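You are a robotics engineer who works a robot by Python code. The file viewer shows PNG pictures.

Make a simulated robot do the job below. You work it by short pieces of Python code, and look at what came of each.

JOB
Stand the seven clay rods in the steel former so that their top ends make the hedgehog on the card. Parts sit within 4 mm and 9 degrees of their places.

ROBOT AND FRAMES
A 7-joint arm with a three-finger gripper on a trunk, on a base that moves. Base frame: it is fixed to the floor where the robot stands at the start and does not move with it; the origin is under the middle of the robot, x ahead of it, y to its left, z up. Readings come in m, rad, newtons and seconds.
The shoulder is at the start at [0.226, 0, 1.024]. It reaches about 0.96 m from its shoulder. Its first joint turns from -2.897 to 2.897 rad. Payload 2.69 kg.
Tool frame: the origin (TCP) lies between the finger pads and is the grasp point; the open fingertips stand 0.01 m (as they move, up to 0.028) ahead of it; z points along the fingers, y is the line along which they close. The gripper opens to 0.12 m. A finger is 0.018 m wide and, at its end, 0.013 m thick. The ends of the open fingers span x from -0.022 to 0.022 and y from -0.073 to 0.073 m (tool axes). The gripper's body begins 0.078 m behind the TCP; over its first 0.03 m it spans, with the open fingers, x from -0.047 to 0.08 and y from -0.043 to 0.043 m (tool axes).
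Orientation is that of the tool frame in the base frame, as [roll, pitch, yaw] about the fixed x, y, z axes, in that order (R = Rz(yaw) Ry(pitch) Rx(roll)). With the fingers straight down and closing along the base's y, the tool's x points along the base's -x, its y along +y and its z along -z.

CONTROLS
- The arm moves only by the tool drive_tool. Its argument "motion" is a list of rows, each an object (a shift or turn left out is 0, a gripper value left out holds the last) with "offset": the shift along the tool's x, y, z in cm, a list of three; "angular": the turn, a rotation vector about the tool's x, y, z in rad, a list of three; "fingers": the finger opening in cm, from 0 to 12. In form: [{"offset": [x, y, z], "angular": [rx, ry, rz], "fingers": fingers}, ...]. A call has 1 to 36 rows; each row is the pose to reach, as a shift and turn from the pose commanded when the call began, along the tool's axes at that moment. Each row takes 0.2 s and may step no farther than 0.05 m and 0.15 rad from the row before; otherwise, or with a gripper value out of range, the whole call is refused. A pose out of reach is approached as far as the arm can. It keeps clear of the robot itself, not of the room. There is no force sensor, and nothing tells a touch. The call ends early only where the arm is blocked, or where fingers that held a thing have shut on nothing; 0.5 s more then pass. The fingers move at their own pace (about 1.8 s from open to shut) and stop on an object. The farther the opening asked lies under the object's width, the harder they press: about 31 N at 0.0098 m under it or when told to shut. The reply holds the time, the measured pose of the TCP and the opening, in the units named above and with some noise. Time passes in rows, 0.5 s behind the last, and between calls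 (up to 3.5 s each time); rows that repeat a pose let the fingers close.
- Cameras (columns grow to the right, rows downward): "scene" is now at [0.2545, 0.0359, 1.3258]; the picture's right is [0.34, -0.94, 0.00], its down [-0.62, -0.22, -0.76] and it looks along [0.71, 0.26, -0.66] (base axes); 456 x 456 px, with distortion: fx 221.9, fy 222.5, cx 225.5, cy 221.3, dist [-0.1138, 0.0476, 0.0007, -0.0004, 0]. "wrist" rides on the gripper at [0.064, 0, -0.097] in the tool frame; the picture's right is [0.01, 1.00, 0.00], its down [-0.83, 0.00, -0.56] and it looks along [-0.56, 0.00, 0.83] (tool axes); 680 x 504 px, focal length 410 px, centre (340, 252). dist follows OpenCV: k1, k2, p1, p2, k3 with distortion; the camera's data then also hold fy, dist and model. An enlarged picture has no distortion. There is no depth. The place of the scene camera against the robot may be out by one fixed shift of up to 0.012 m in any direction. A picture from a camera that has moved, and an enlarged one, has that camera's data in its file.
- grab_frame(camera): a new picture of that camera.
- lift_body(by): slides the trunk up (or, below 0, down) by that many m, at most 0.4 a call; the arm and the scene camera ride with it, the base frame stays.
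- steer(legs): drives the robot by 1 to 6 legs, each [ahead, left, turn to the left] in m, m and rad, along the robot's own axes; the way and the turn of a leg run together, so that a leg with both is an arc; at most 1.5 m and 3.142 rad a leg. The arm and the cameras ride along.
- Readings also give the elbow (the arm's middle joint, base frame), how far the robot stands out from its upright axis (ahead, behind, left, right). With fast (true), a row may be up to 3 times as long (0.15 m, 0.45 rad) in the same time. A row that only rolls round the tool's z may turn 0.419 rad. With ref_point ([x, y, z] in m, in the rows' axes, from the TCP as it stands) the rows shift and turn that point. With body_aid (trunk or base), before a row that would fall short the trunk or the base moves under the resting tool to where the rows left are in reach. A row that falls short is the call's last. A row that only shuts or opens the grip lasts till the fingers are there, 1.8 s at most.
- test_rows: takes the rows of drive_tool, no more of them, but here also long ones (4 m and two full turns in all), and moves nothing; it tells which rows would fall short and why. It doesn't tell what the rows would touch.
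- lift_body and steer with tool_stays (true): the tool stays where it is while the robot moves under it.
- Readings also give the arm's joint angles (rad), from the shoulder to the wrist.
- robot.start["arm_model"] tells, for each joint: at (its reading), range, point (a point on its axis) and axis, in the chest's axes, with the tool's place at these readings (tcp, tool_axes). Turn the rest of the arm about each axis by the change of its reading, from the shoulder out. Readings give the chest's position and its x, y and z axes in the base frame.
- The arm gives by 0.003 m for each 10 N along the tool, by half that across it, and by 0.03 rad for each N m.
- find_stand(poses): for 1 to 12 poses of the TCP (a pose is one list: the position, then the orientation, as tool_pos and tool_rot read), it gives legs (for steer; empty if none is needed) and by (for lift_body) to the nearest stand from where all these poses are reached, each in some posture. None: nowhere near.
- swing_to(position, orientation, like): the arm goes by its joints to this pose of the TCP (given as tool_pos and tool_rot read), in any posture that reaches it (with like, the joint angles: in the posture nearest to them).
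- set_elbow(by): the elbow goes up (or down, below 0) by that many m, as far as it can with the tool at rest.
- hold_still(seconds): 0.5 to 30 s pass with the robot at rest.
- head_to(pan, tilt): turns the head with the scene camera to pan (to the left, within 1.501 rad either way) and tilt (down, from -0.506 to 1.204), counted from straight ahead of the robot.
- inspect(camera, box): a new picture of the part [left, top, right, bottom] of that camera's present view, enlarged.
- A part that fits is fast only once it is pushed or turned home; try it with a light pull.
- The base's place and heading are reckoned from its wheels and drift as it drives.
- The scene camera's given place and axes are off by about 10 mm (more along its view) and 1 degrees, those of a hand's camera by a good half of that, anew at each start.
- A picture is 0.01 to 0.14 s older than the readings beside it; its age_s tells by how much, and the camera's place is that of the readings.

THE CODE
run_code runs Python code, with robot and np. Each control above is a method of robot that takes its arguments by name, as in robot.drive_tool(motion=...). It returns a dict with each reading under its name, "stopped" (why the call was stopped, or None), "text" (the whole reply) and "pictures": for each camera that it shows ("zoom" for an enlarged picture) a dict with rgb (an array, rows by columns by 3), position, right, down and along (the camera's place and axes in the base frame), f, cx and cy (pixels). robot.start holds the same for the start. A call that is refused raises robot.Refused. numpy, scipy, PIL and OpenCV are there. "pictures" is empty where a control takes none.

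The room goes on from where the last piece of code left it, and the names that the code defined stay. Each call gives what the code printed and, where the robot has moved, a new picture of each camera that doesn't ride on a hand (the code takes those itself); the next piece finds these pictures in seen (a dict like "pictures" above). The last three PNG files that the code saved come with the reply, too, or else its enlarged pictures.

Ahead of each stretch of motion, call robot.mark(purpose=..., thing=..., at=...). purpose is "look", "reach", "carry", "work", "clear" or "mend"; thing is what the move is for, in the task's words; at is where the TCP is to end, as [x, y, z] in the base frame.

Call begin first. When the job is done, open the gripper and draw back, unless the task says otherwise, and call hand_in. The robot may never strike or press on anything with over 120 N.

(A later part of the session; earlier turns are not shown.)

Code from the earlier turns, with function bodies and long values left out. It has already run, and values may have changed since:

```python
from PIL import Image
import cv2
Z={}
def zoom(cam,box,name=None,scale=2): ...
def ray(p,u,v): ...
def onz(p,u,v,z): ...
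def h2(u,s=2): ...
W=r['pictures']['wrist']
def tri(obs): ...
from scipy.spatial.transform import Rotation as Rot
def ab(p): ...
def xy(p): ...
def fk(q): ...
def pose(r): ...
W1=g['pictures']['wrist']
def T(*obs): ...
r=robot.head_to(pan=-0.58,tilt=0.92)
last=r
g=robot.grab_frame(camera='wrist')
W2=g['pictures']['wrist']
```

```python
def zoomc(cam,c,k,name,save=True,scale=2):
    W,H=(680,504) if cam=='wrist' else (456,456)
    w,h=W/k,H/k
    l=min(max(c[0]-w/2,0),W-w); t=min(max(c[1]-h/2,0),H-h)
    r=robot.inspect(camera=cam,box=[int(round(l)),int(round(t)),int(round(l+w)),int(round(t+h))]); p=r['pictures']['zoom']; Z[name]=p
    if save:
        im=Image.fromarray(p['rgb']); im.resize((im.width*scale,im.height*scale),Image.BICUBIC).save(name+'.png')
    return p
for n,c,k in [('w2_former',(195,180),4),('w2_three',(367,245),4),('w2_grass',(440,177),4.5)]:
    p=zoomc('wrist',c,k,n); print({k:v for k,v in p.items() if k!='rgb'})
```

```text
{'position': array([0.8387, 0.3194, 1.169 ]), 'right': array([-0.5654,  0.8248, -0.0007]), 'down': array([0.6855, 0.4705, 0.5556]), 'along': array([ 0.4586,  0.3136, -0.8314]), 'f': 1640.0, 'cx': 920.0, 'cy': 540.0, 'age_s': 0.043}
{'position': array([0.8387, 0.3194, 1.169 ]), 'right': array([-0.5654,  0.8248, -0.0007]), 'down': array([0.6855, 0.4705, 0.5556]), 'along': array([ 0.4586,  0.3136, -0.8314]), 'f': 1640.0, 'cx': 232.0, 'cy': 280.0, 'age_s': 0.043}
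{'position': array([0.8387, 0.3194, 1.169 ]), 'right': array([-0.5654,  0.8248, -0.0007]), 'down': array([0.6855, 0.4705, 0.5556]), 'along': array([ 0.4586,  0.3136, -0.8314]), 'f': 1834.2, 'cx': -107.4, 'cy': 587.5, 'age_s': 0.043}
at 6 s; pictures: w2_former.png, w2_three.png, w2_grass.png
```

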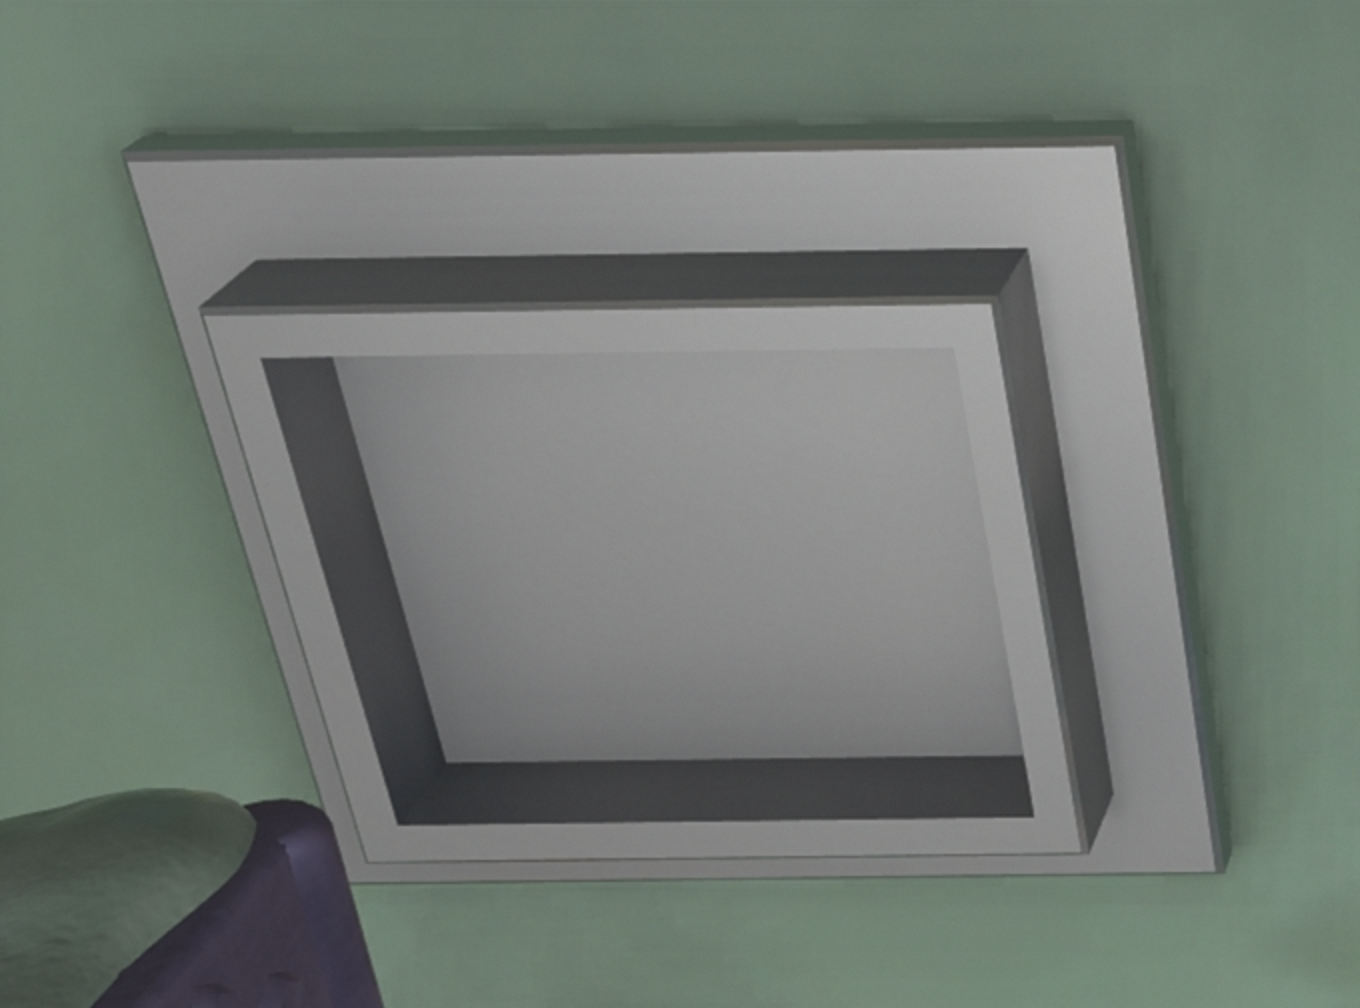

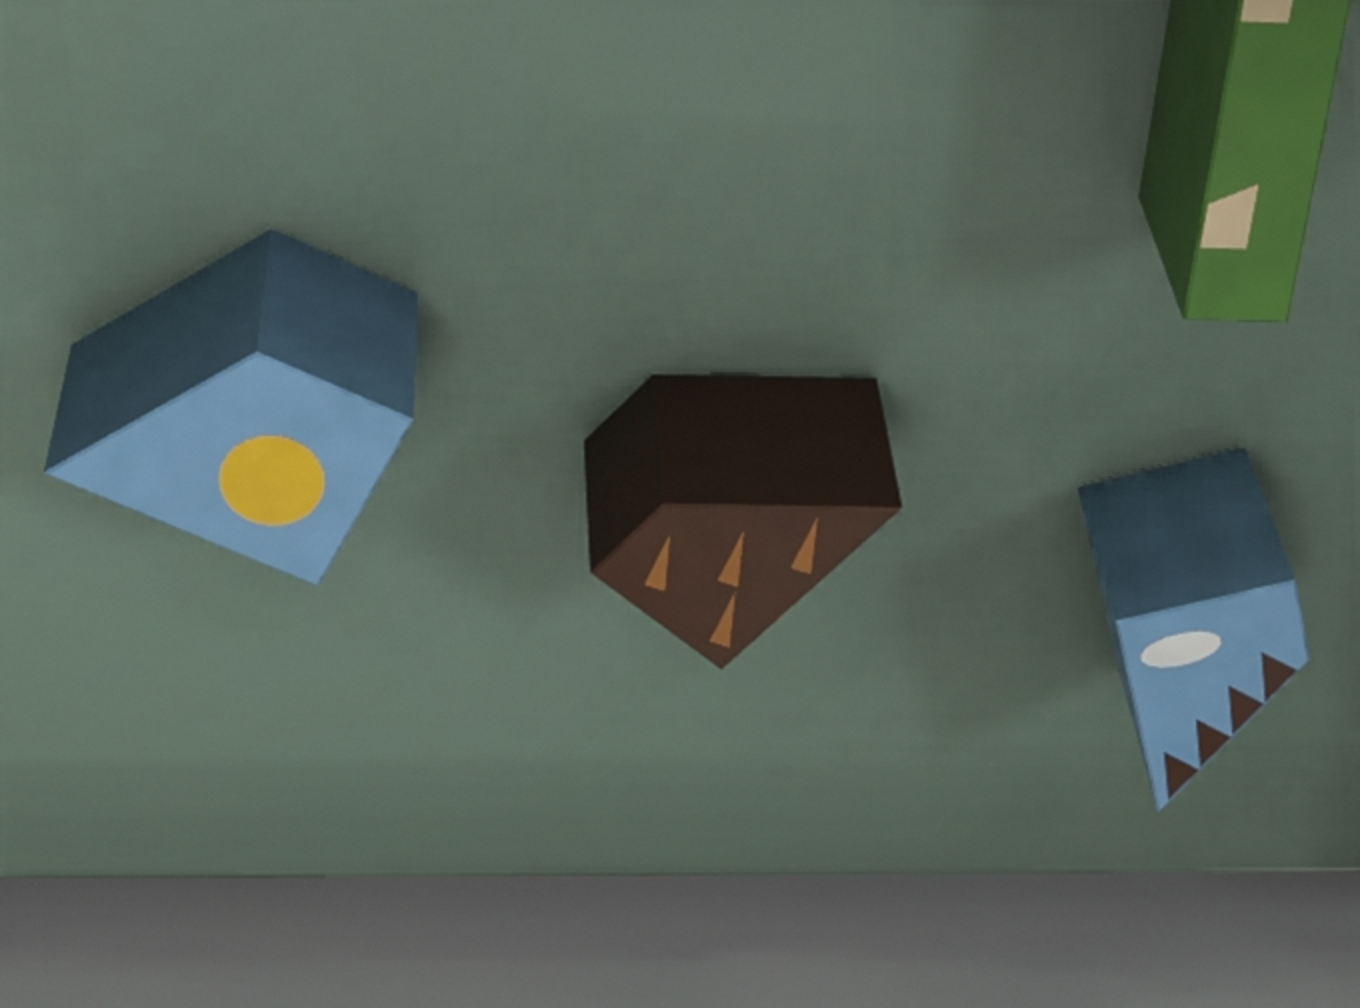

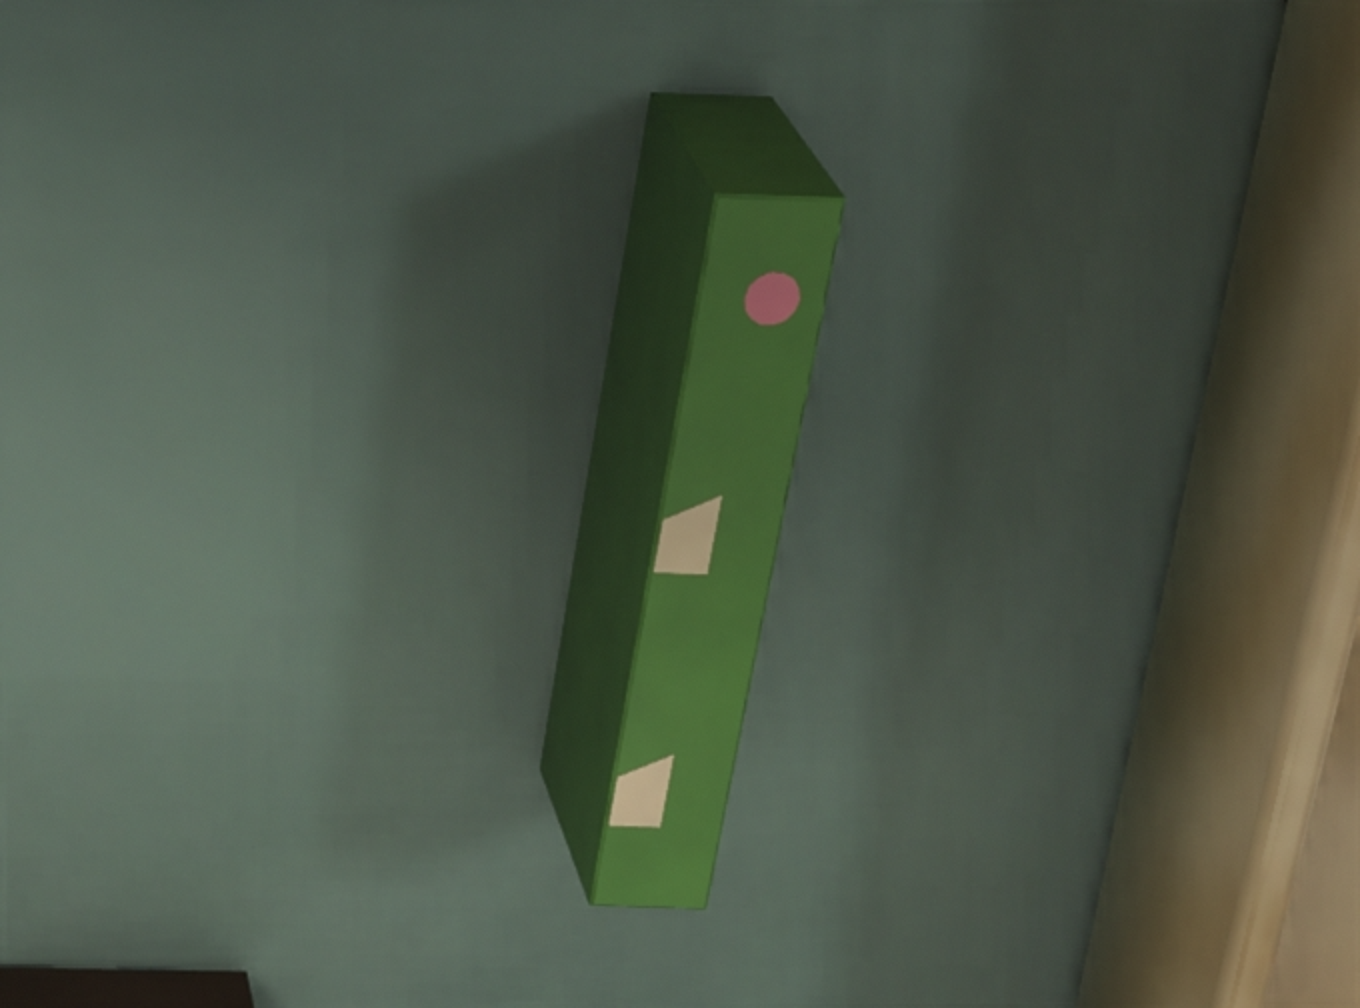

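```python
for n,c,k in [('w2_head',(140,42),6),('w2_body',(170,272),6)]:
    p=zoomc('wrist',c,k,n); print({k:v for k,v in p.items() if k!='rgb'})
p=zoomc('scene',(280,238),6,'s2_right'); print({k:v for k,v in p.items() if k!='rgb'})
```

```text
{'position': array([0.8387, 0.3194, 1.169 ]), 'right': array([-0.5654,  0.8248, -0.0007]), 'down': array([0.6855, 0.4705, 0.5556]), 'along': array([ 0.4586,  0.3136, -0.8314]), 'f': 2445.6, 'cx': 1533.0, 'cy': 1503.2, 'age_s': 0.043}
{'position': array([0.8387, 0.3194, 1.169 ]), 'right': array([-0.5654,  0.8248, -0.0007]), 'down': array([0.6855, 0.4705, 0.5556]), 'along': array([ 0.4586,  0.3136, -0.8314]), 'f': 2445.6, 'cx': 1354.0, 'cy': 132.7, 'age_s': 0.043}
{'position': array([0.6087, 0.2971, 1.3057]), 'right': array([ 0.0179, -0.9998,  0.    ]), 'down': array([-0.7949, -0.0142, -0.6065]), 'along': array([ 0.6064,  0.0108, -0.7951]), 'f': 1291.3, 'cx': -96.3, 'cy': 128.1, 'age_s': 0.03}
at 6 s; pictures: w2_head.png, w2_body.png, s2_right.png
```

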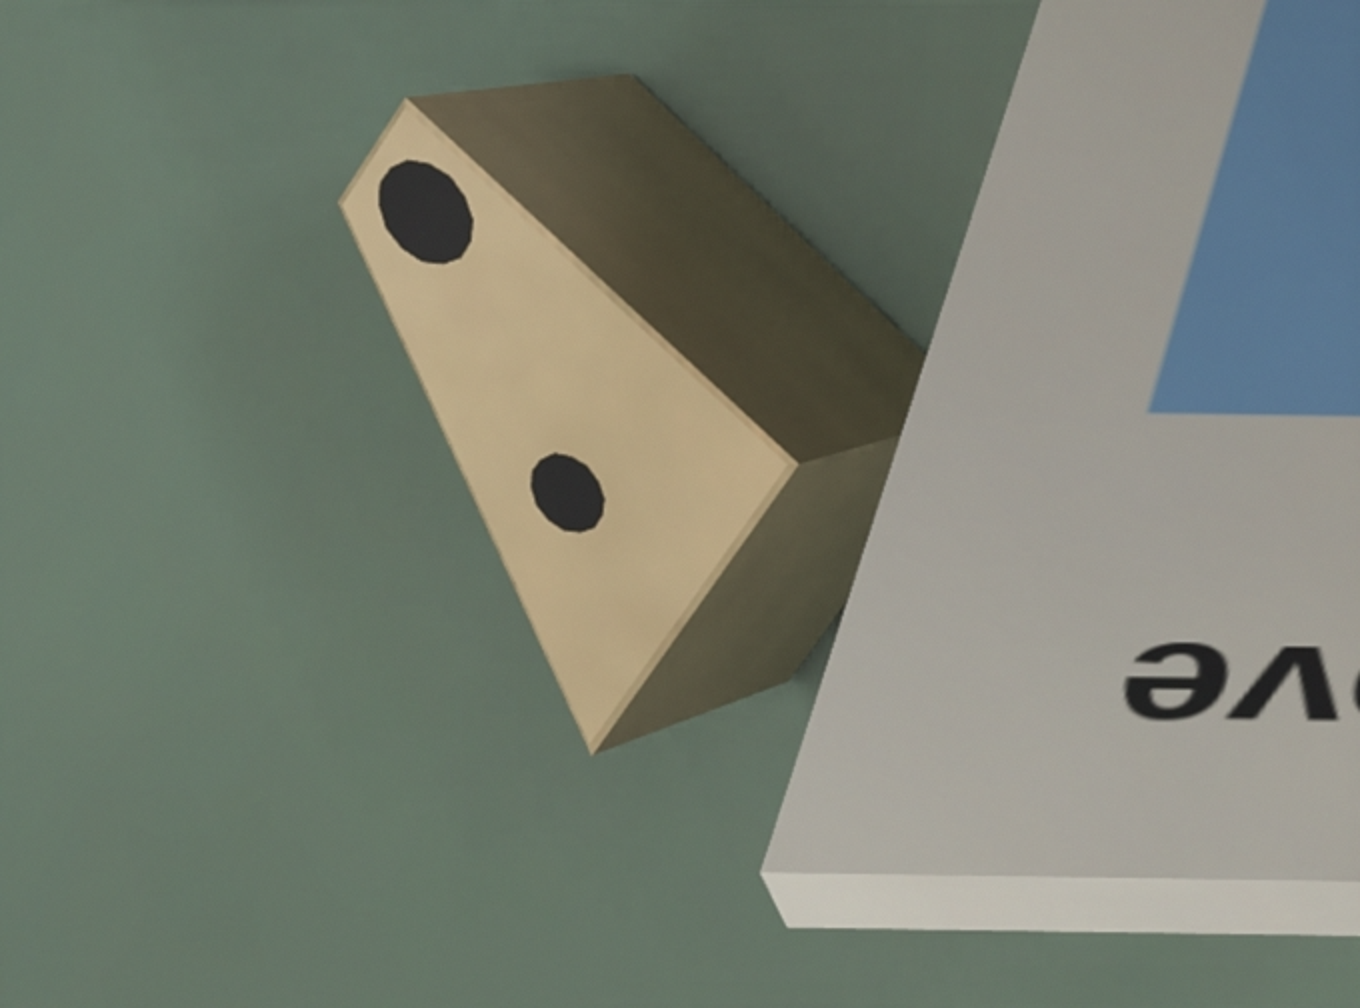

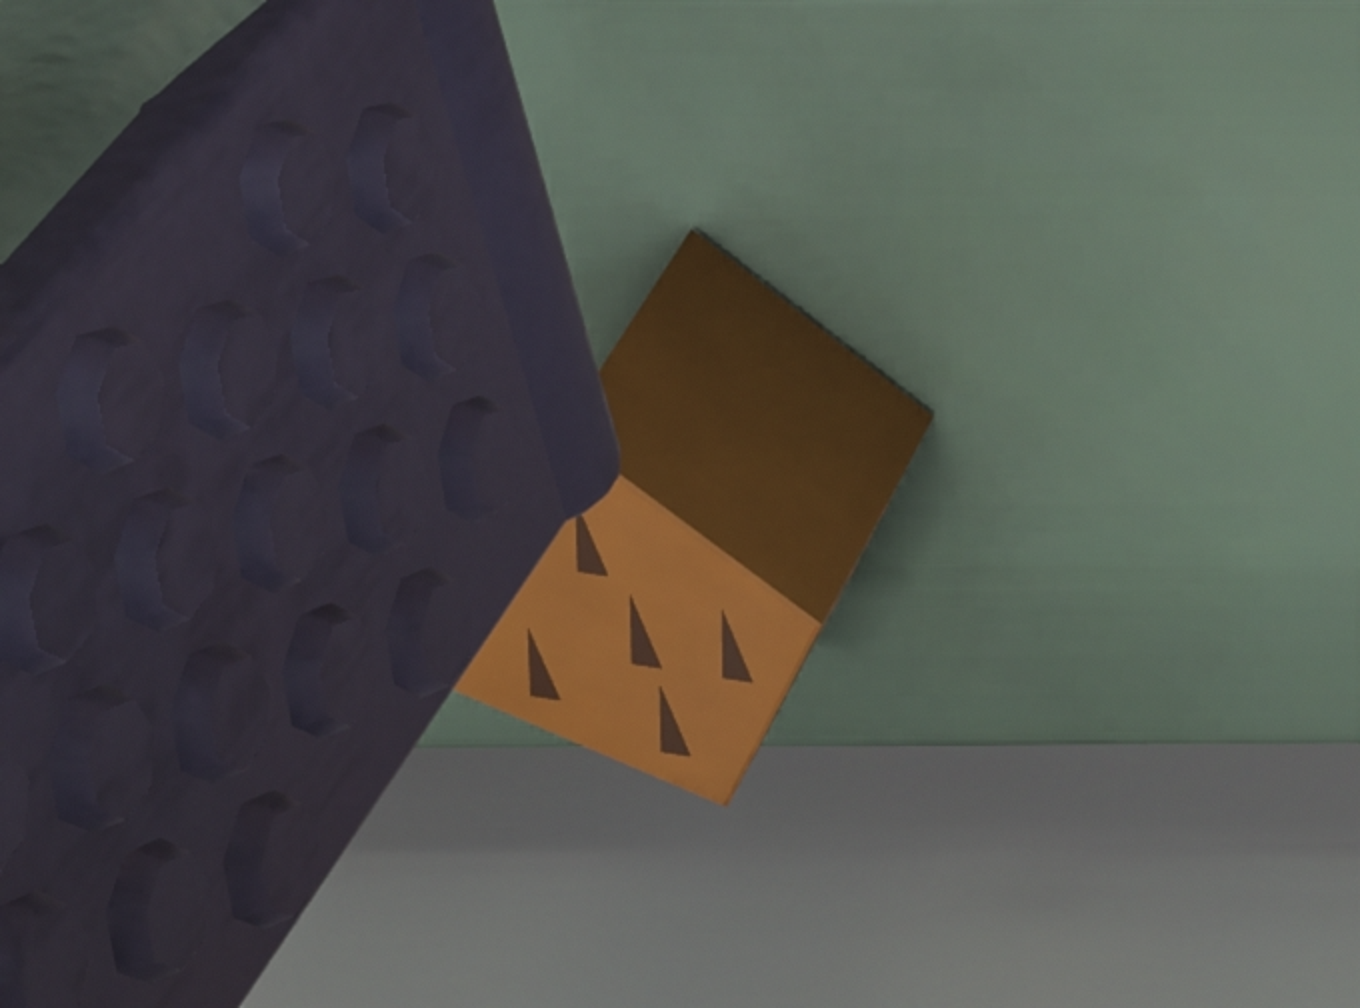

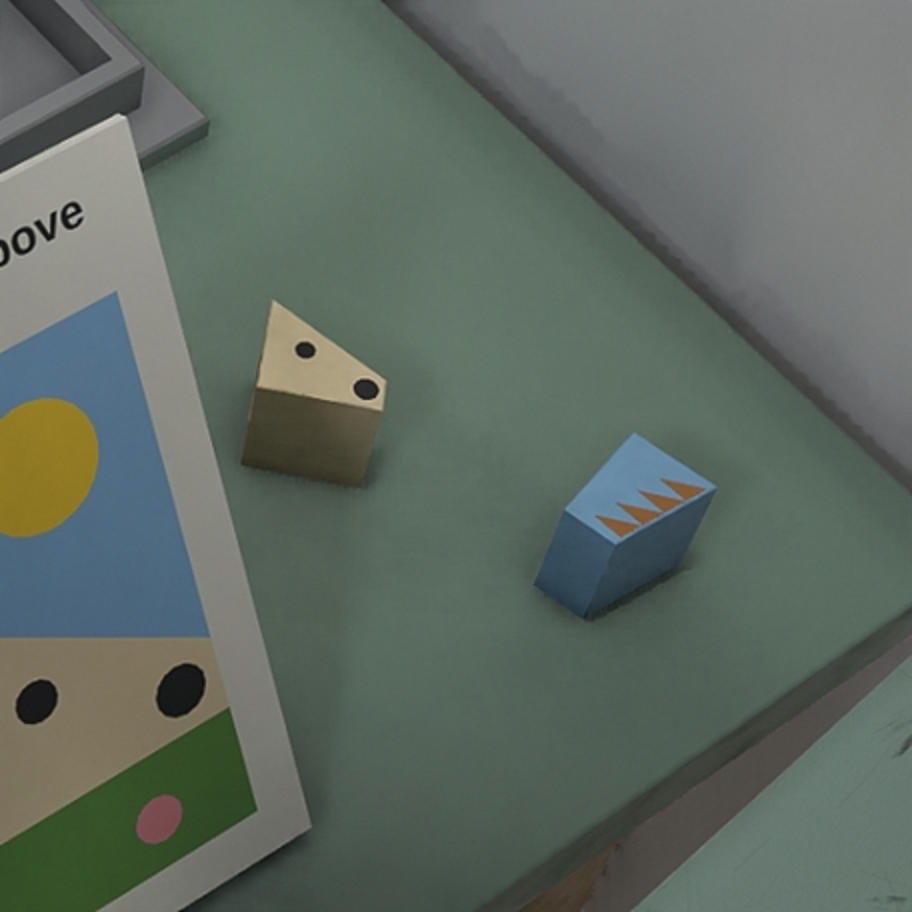

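```python
p=zoomc('scene',(230,198),6,'s2_former')
p=zoomc('scene',(172,228),6,'s2_left')
p=zoomc('scene',(220,259),4.2,'s2_card')
```

```text
at 6 s; pictures: s2_former.png, s2_left.png, s2_card.png
```

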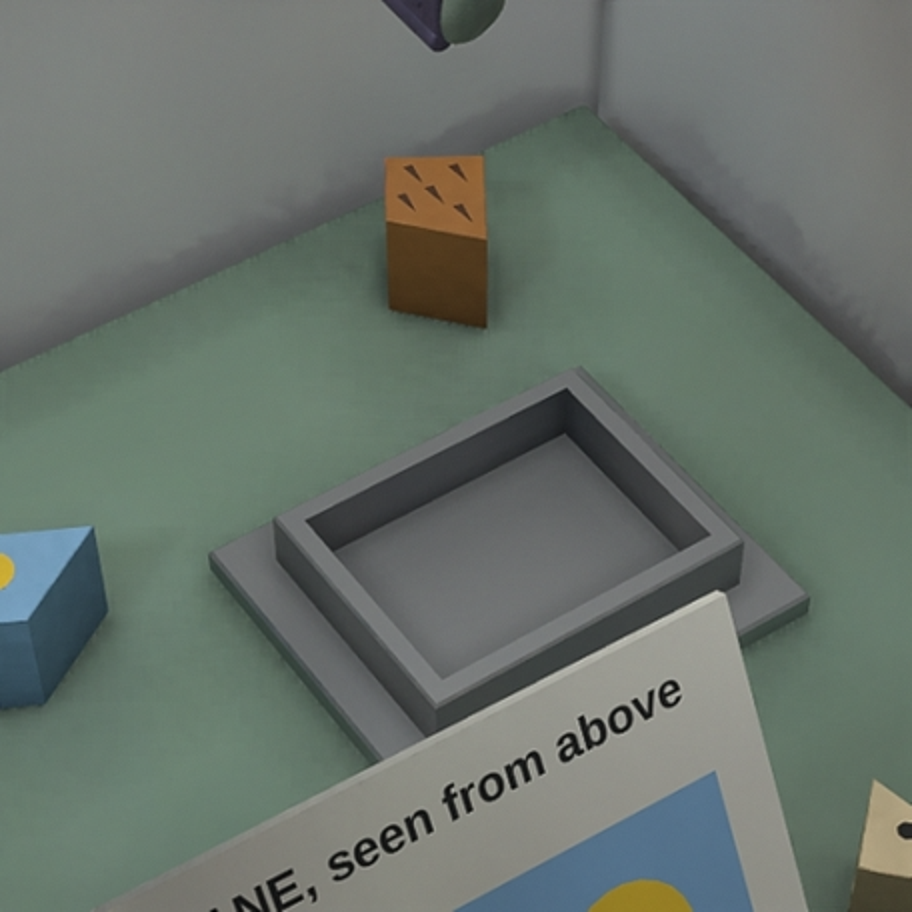

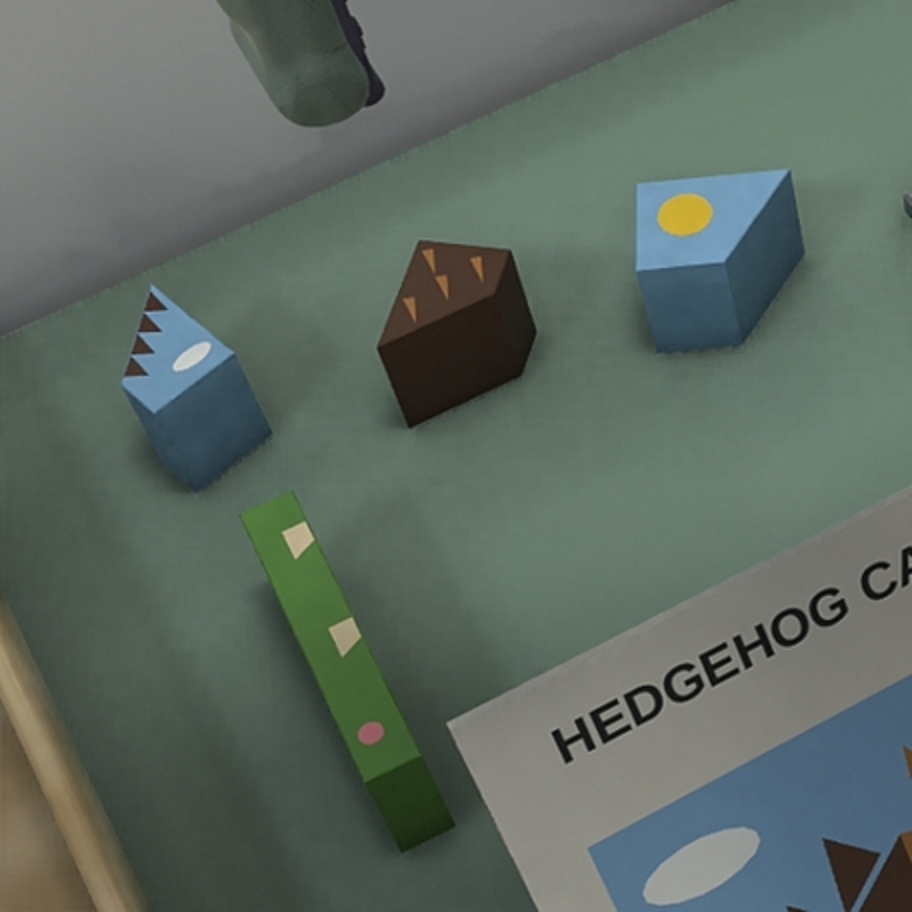

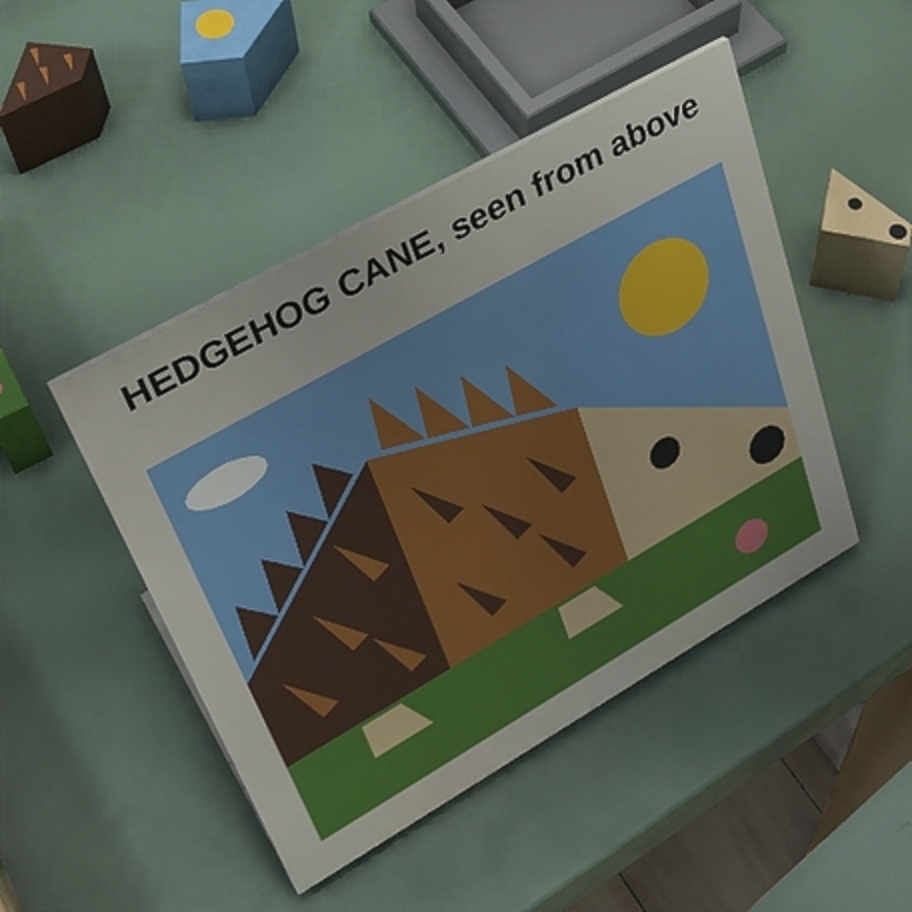

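```python
def h2(u,s=2): return u/s
src=np.float32([(321,840),(821,528),(721,162),(147,471)]); dst=np.float32([(0,0),(90,0),(90,66),(0,66)])
Hc=cv2.getPerspectiveTransform(src,dst)
pts=np.float32([[(288,767),(451,668),(628,560),(802,458),(248,684),(369,461),(579,408),(788,407)]])
print(cv2.perspectiveTransform(pts,Hc))
def poly(n,uvs,z):
    P=np.array([ab(onz(Z[n],h2(u),h2(v),z))[:2] for u,v in uvs])
    E=np.roll(P,-1,0)-P
    print(n,'c',P.mean(0),'len',np.round(np.linalg.norm(E,axis=1)*1000,1),'dir',np.round(np.degrees(np.arctan2(E[:,1],E[:,0])),1)); return P
def height(n,top,bot,zb):
    B=onz(Z[n],h2(bot[0]),h2(bot[1]),zb); o,d=ray(Z[n],h2(top[0]),h2(top[1]))
    t=np.dot(B[:2]-o[:2],d[:2])/np.dot(d[:2],d[:2]); X=o+t*d; return round((X[2]-zb)*1000,1),round(np.linalg.norm(X[:2]-B[:2])*1000,2)
zt=0.755
print(height('w2_three',(258,351),(271,229),zt),height('w2_three',(901,507),(877,378),zt),height('w2_grass',(844,196),(773,97),zt),height('w2_head',(408,98),(634,73),zt),height('w2_head',(593,755),(791,679),zt),height('w2_body',(822,624),(935,413),zt))
print('plate',height('w2_former',(122,153),(155,132),zt),'wall',height('w2_former',(398,825),(446,763),zt+0.008),height('w2_former',(200,309),(257,260),zt+0.008))
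poly('w2_former',[(261,358),(953,348),(1034,816),(398,825)],zt+0.026)
poly('w2_grass',[(714,194),(844,196),(708,909),(591,905)],zt+0.036)
poly('w2_three',[(258,351),(413,418),(318,584),(44,471)],zt+0.036)
poly('w2_three',[(663,503),(901,507),(722,669),(590,572)],zt+0.036)
poly('w2_three',[(1116,620),(1295,579),(1309,659),(1158,811)],zt+0.036)
poly('w2_head',[(408,98),(799,463),(593,755),(337,204)],zt+0.036)
poly('s2_right',[(273,299),(387,381),(383,411),(257,387)],zt+0.036)
poly('s2_right',[(634,432),(718,488),(615,544),(566,510)],zt+0.036)
poly('s2_former',[(385,158),(484,156),(487,239),(387,221)],zt+0.036)
poly('s2_former',[(305,522),(567,388),(711,534),(442,679)],zt+0.026)
```

```text
[[[ 0.1753 14.2063]
  [26.8136 14.221 ]
  [57.6944 14.3171]
  [90.0209 13.7314]
  [ 0.0673 29.7684]
  [27.0188 51.2482]
  [57.9838 41.9305]
  [90.0098 23.3937]]]
(np.float64(34.5), np.float64(0.02)) (np.float64(34.7), np.float64(0.31)) (np.float64(33.7), np.float64(0.0)) (np.float64(36.0), np.float64(0.33)) (np.float64(35.9), np.float64(0.32)) (np.float64(35.7), np.float64(0.26))
plate (np.float64(9.1), np.float64(0.29)) wall (np.float64(17.9), np.float64(0.18)) (np.float64(17.4), np.float64(0.02))
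w2_former c [ 1.0528 -0.374 ] len [86.1 66.2 86.3 66.3] dir [  90.3    0.3  -89.6 -179.9]
w2_grass c [ 1.0428 -0.1181] len [13.7 86.  13.9 85.7] dir [ 88.5  -2.1 -92.8 177.8]
w2_three c [ 1.1058 -0.25  ] len [23.  30.2 41.3 35.3] dir [  62.5  -27.  -117.3  121.8]
w2_three c [ 1.1237 -0.1869] len [32.7 35.9 25.3 15. ] dir [  88.3  -41.1 -131.6  138.9]
w2_three c [ 1.1424 -0.1154] len [25.1 14.2 32.7 35.4] dir [ 105.5   15.4  -34.2 -164.3]
w2_head c [ 0.9054 -0.3932] len [29.8 26.8 34.9  9. ] dir [  42.8  -46.9 -167.9  132.2]
s2_right c [ 0.896 -0.41 ] len [35.   9.  30.3 27.2] dir [-168.7  132.2   42.7  -48.3]
s2_right c [ 0.8286 -0.4467] len [22.9 31.  13.3 29.6] dir [-167.3   85.4   12.5  -76.7]
s2_former c [ 1.1543 -0.4451] len [29.3 36.1 29.8 27.5] dir [-122.2  146.3   41.1  -32.6]
s2_former c [ 1.0431 -0.3922] len [87.7 65.4 87.5 64.7] dir [-89.1 179.7  90.4  -0. ]
at 6 s; pictures: none, as the robot has not moved
```

```python
p=zoomc('wrist',(110,300),2.5,'w2_f1'); print(p['f'],p['cx'],p['cy'])
p=zoomc('wrist',(600,300),1.9,'w2_f2'); print(p['f'],p['cx'],p['cy'])
p=zoomc('scene',(190,110),2.2,'s2_hand'); print(p['f'],p['cx'],p['cy'])
```

```text
1023.0 848.3 132.2
776.8 35.8 161.1
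452.1 304.5 470.8
at 6 s; pictures: w2_f1.png, w2_f2.png, s2_hand.png
```

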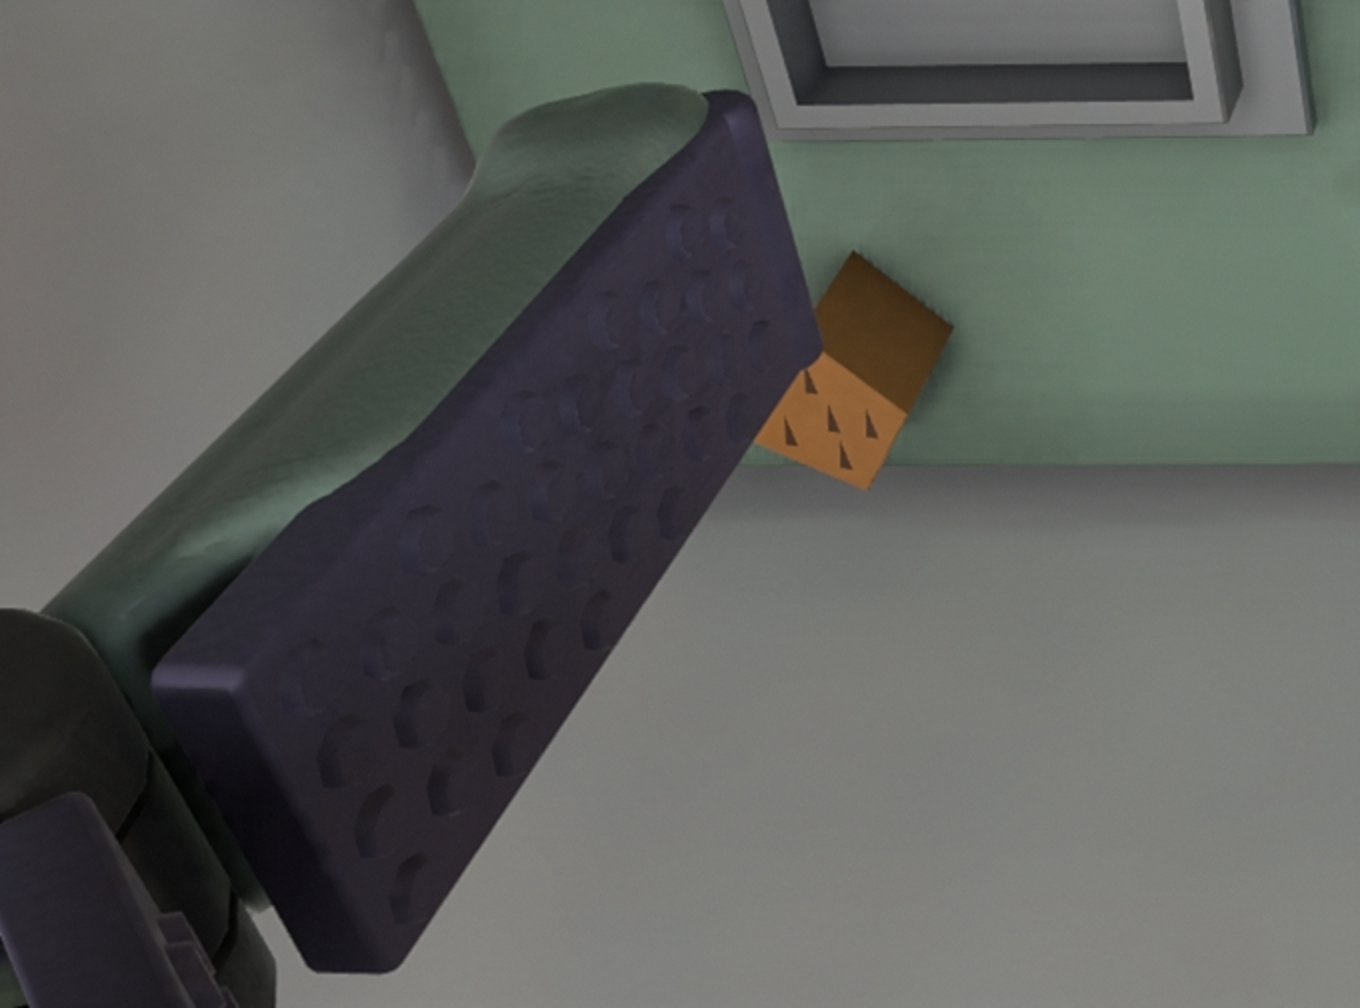

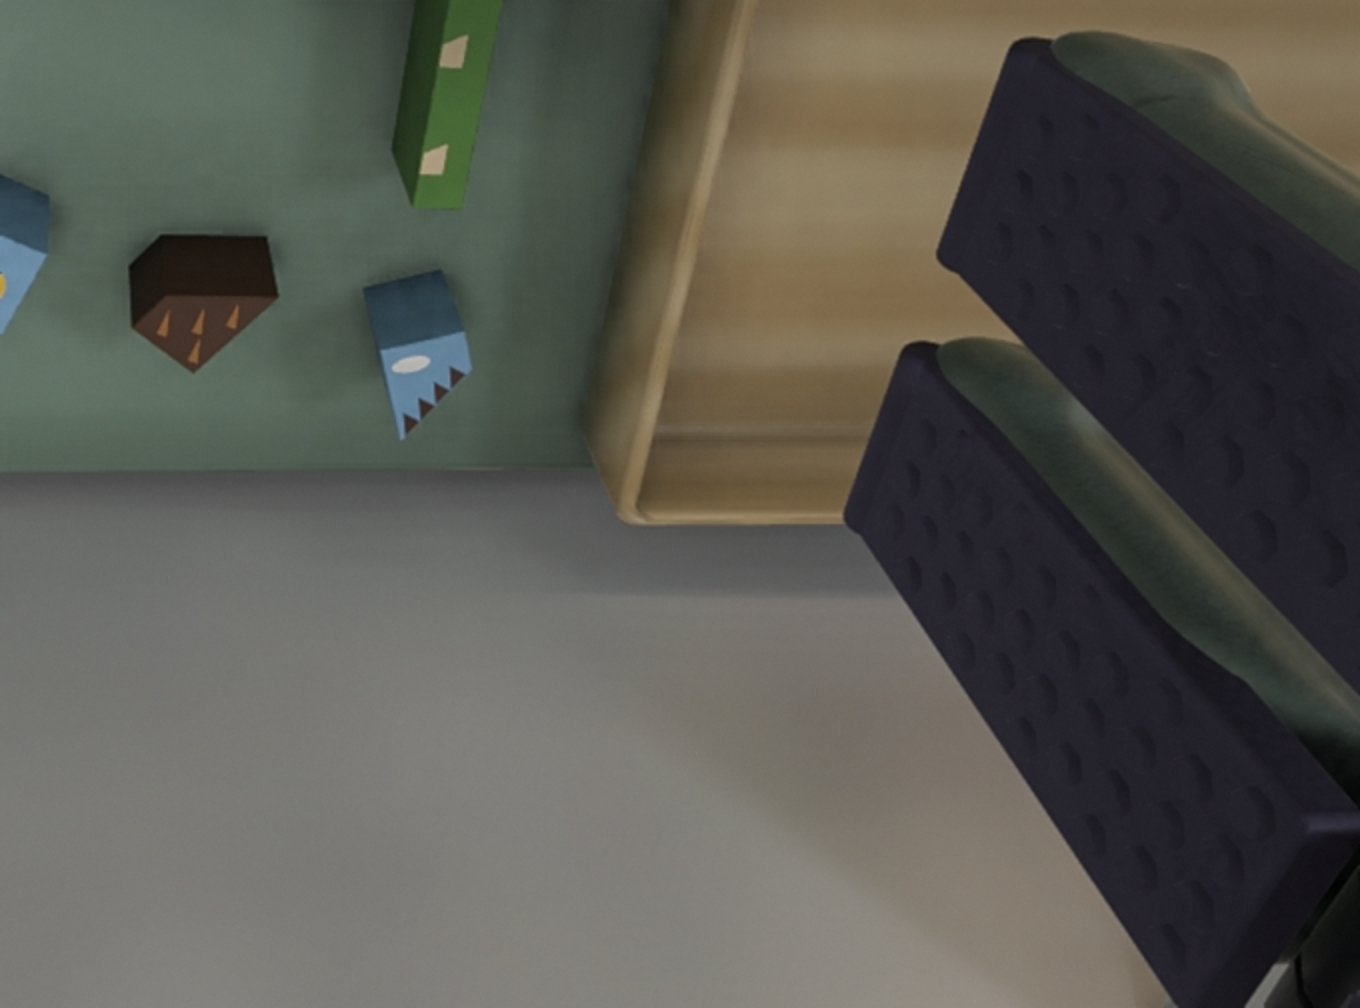

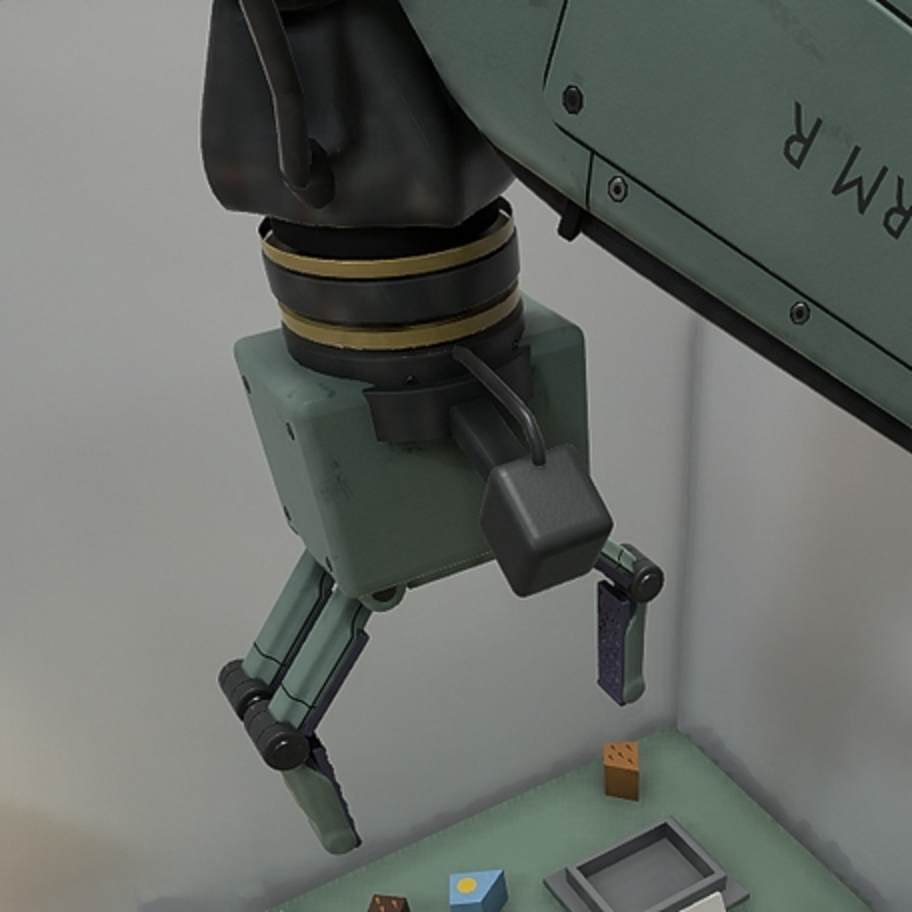

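```python
# nominal camera in the tool frame from the three readings
L=[]
for rr,w in [(robot.start,W),(last,W2)]:
    t,R=pose(rr); Rc=np.array([w['right'],w['down'],w['along']]).T
    print(R.T@(w['position']-t)); print((R.T@Rc).T); L.append((R.T@(w['position']-t),R.T@Rc))
TC0=np.mean([l[0] for l in L],0); RC0=Rot.from_matrix([l[1] for l in L]).mean().as_matrix()
def toolray(p,u,v,tc=None,Rc=None):
    tc=TC0 if tc is None else tc; Rc=RC0 if Rc is None else Rc
    return tc,Rc@np.array([(u/2-p['cx'])/p['f'],(v/2-p['cy'])/p['f'],1])
def ony(p,u,v,y,**k):
    o,d=toolray(p,u,v,**k); return (o+d*(y-o[1])/d[1])*1000
for uv in [(750,92),(826,358),(243,685),(398,972),(722,128),(797,372)]: print('single',uv,ony(Z['w2_f1'],*uv,-0.06))
for uv in [(1012,40),(934,265),(906,343),(841,526),(1303,826),(1185,1008)]: print('double',uv,ony(Z['w2_f2'],*uv,0.06))
# wall corner: vertical line seen from several places
def hline(n,u,v):
    o,d=ray(Z[n],u/2,v/2); o=ab(o)[:2]; d=ab(d)[:2]; return o,d/np.linalg.norm(d)
for n,uv,tc in [('right0',(405,140),(380,139)),('s2_former',(598,100),(585,106)),('wz0',(600,1000),(652,989)),('w1',(309,825),(317,819))]:
    o,d=hline(n,*uv); C=ab(onz(Z[n],tc[0]/2,tc[1]/2,zt))[:2]; nn=np.array([d[1],-d[0]])
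    print(n,'table corner',C,'dir',d,'wall corner is right of table corner by',nn@(o-C))
print('back edge',ab(onz(W2,450/2,585/2,zt)),ab(onz(W2,950/2,580/2,zt)),'right edge',ab(onz(W2,15/2,0,zt)),ab(onz(W2,190/2,465/2,zt)))
print('tray',ab(onz(W2,952/2,570/2,zt)),ab(onz(W2,1068/2,0,zt)))
print('card TR',T(('w1',414,731),('w2',294,146)),'TL',T(('w1',871,735),('w2',1009,156)))
print('sun',T(('w1',631,776),('w2',631,484)),'nose',T(('w1',348,530),('w2',237,35)))
```

```text
[ 0.0645 -0.0009 -0.0965]
[[ 0.0063  1.     -0.0009]
 [-0.8314  0.0047 -0.5556]
 [-0.5556  0.0042  0.8315]]
[ 0.0639 -0.0012 -0.0968]
[[ 0.0063  1.      0.0013]
 [-0.8309  0.0061 -0.5564]
 [-0.5564  0.0024  0.8308]]
single (750, 92) [  1.5141 -60.      15.8905]
single (826, 358) [-19.1689 -60.      15.8881]
single (243, 685) [  3.1313 -60.     -36.8188]
single (398, 972) [-15.1606 -60.     -36.8476]
single (722, 128) [  1.4818 -60.      11.4409]
single (797, 372) [-17.2474 -60.      11.725 ]
double (1012, 40) [23.8697 60.     -2.9654]
double (934, 265) [ 7.0983 60.     -3.4798]
double (906, 343) [ 0.4958 60.     -3.5738]
double (841, 526) [-16.7666  60.      -3.9034]
double (1303, 826) [  1.3757  60.     -46.8139]
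double (1185, 1008) [-13.445   60.     -47.1247]
right0 table corner [ 1.2252 -0.5426] dir [ 0.9153 -0.4028] wall corner is right of table corner by 0.011272796618495277
s2_former table corner [ 1.1959 -0.5324] dir [ 0.7734 -0.6339] wall corner is right of table corner by 0.00402621960816103
wz0 table corner [ 1.2609 -0.5077] dir [ 0.9896 -0.1439] wall corner is right of table corner by 0.016901810318599778
w1 table corner [ 1.222  -0.5118] dir [ 0.883  -0.4694] wall corner is right of table corner by 0.003963755296448596
back edge [ 1.2088 -0.3727  0.755 ] [ 1.2077 -0.0483  0.755 ] right edge [ 0.8831 -0.5063  0.755 ] [ 1.1165 -0.5107  0.755 ]
tray [ 1.1994 -0.0485  0.755 ] [ 0.8876 -0.0529  0.755 ]
card TR (array([ 0.9116, -0.3235,  0.9326]), [0.0002, 0.0002]) TL (array([ 0.9163, -0.1292,  0.9321]), [0.0017, 0.0017])
sun (array([ 1.0949, -0.2461,  0.8139]), [0.001, 0.001]) nose (array([ 0.8936, -0.3893,  0.8088]), [0.0, 0.0])
at 6 s; pictures: none, as the robot has not moved
```

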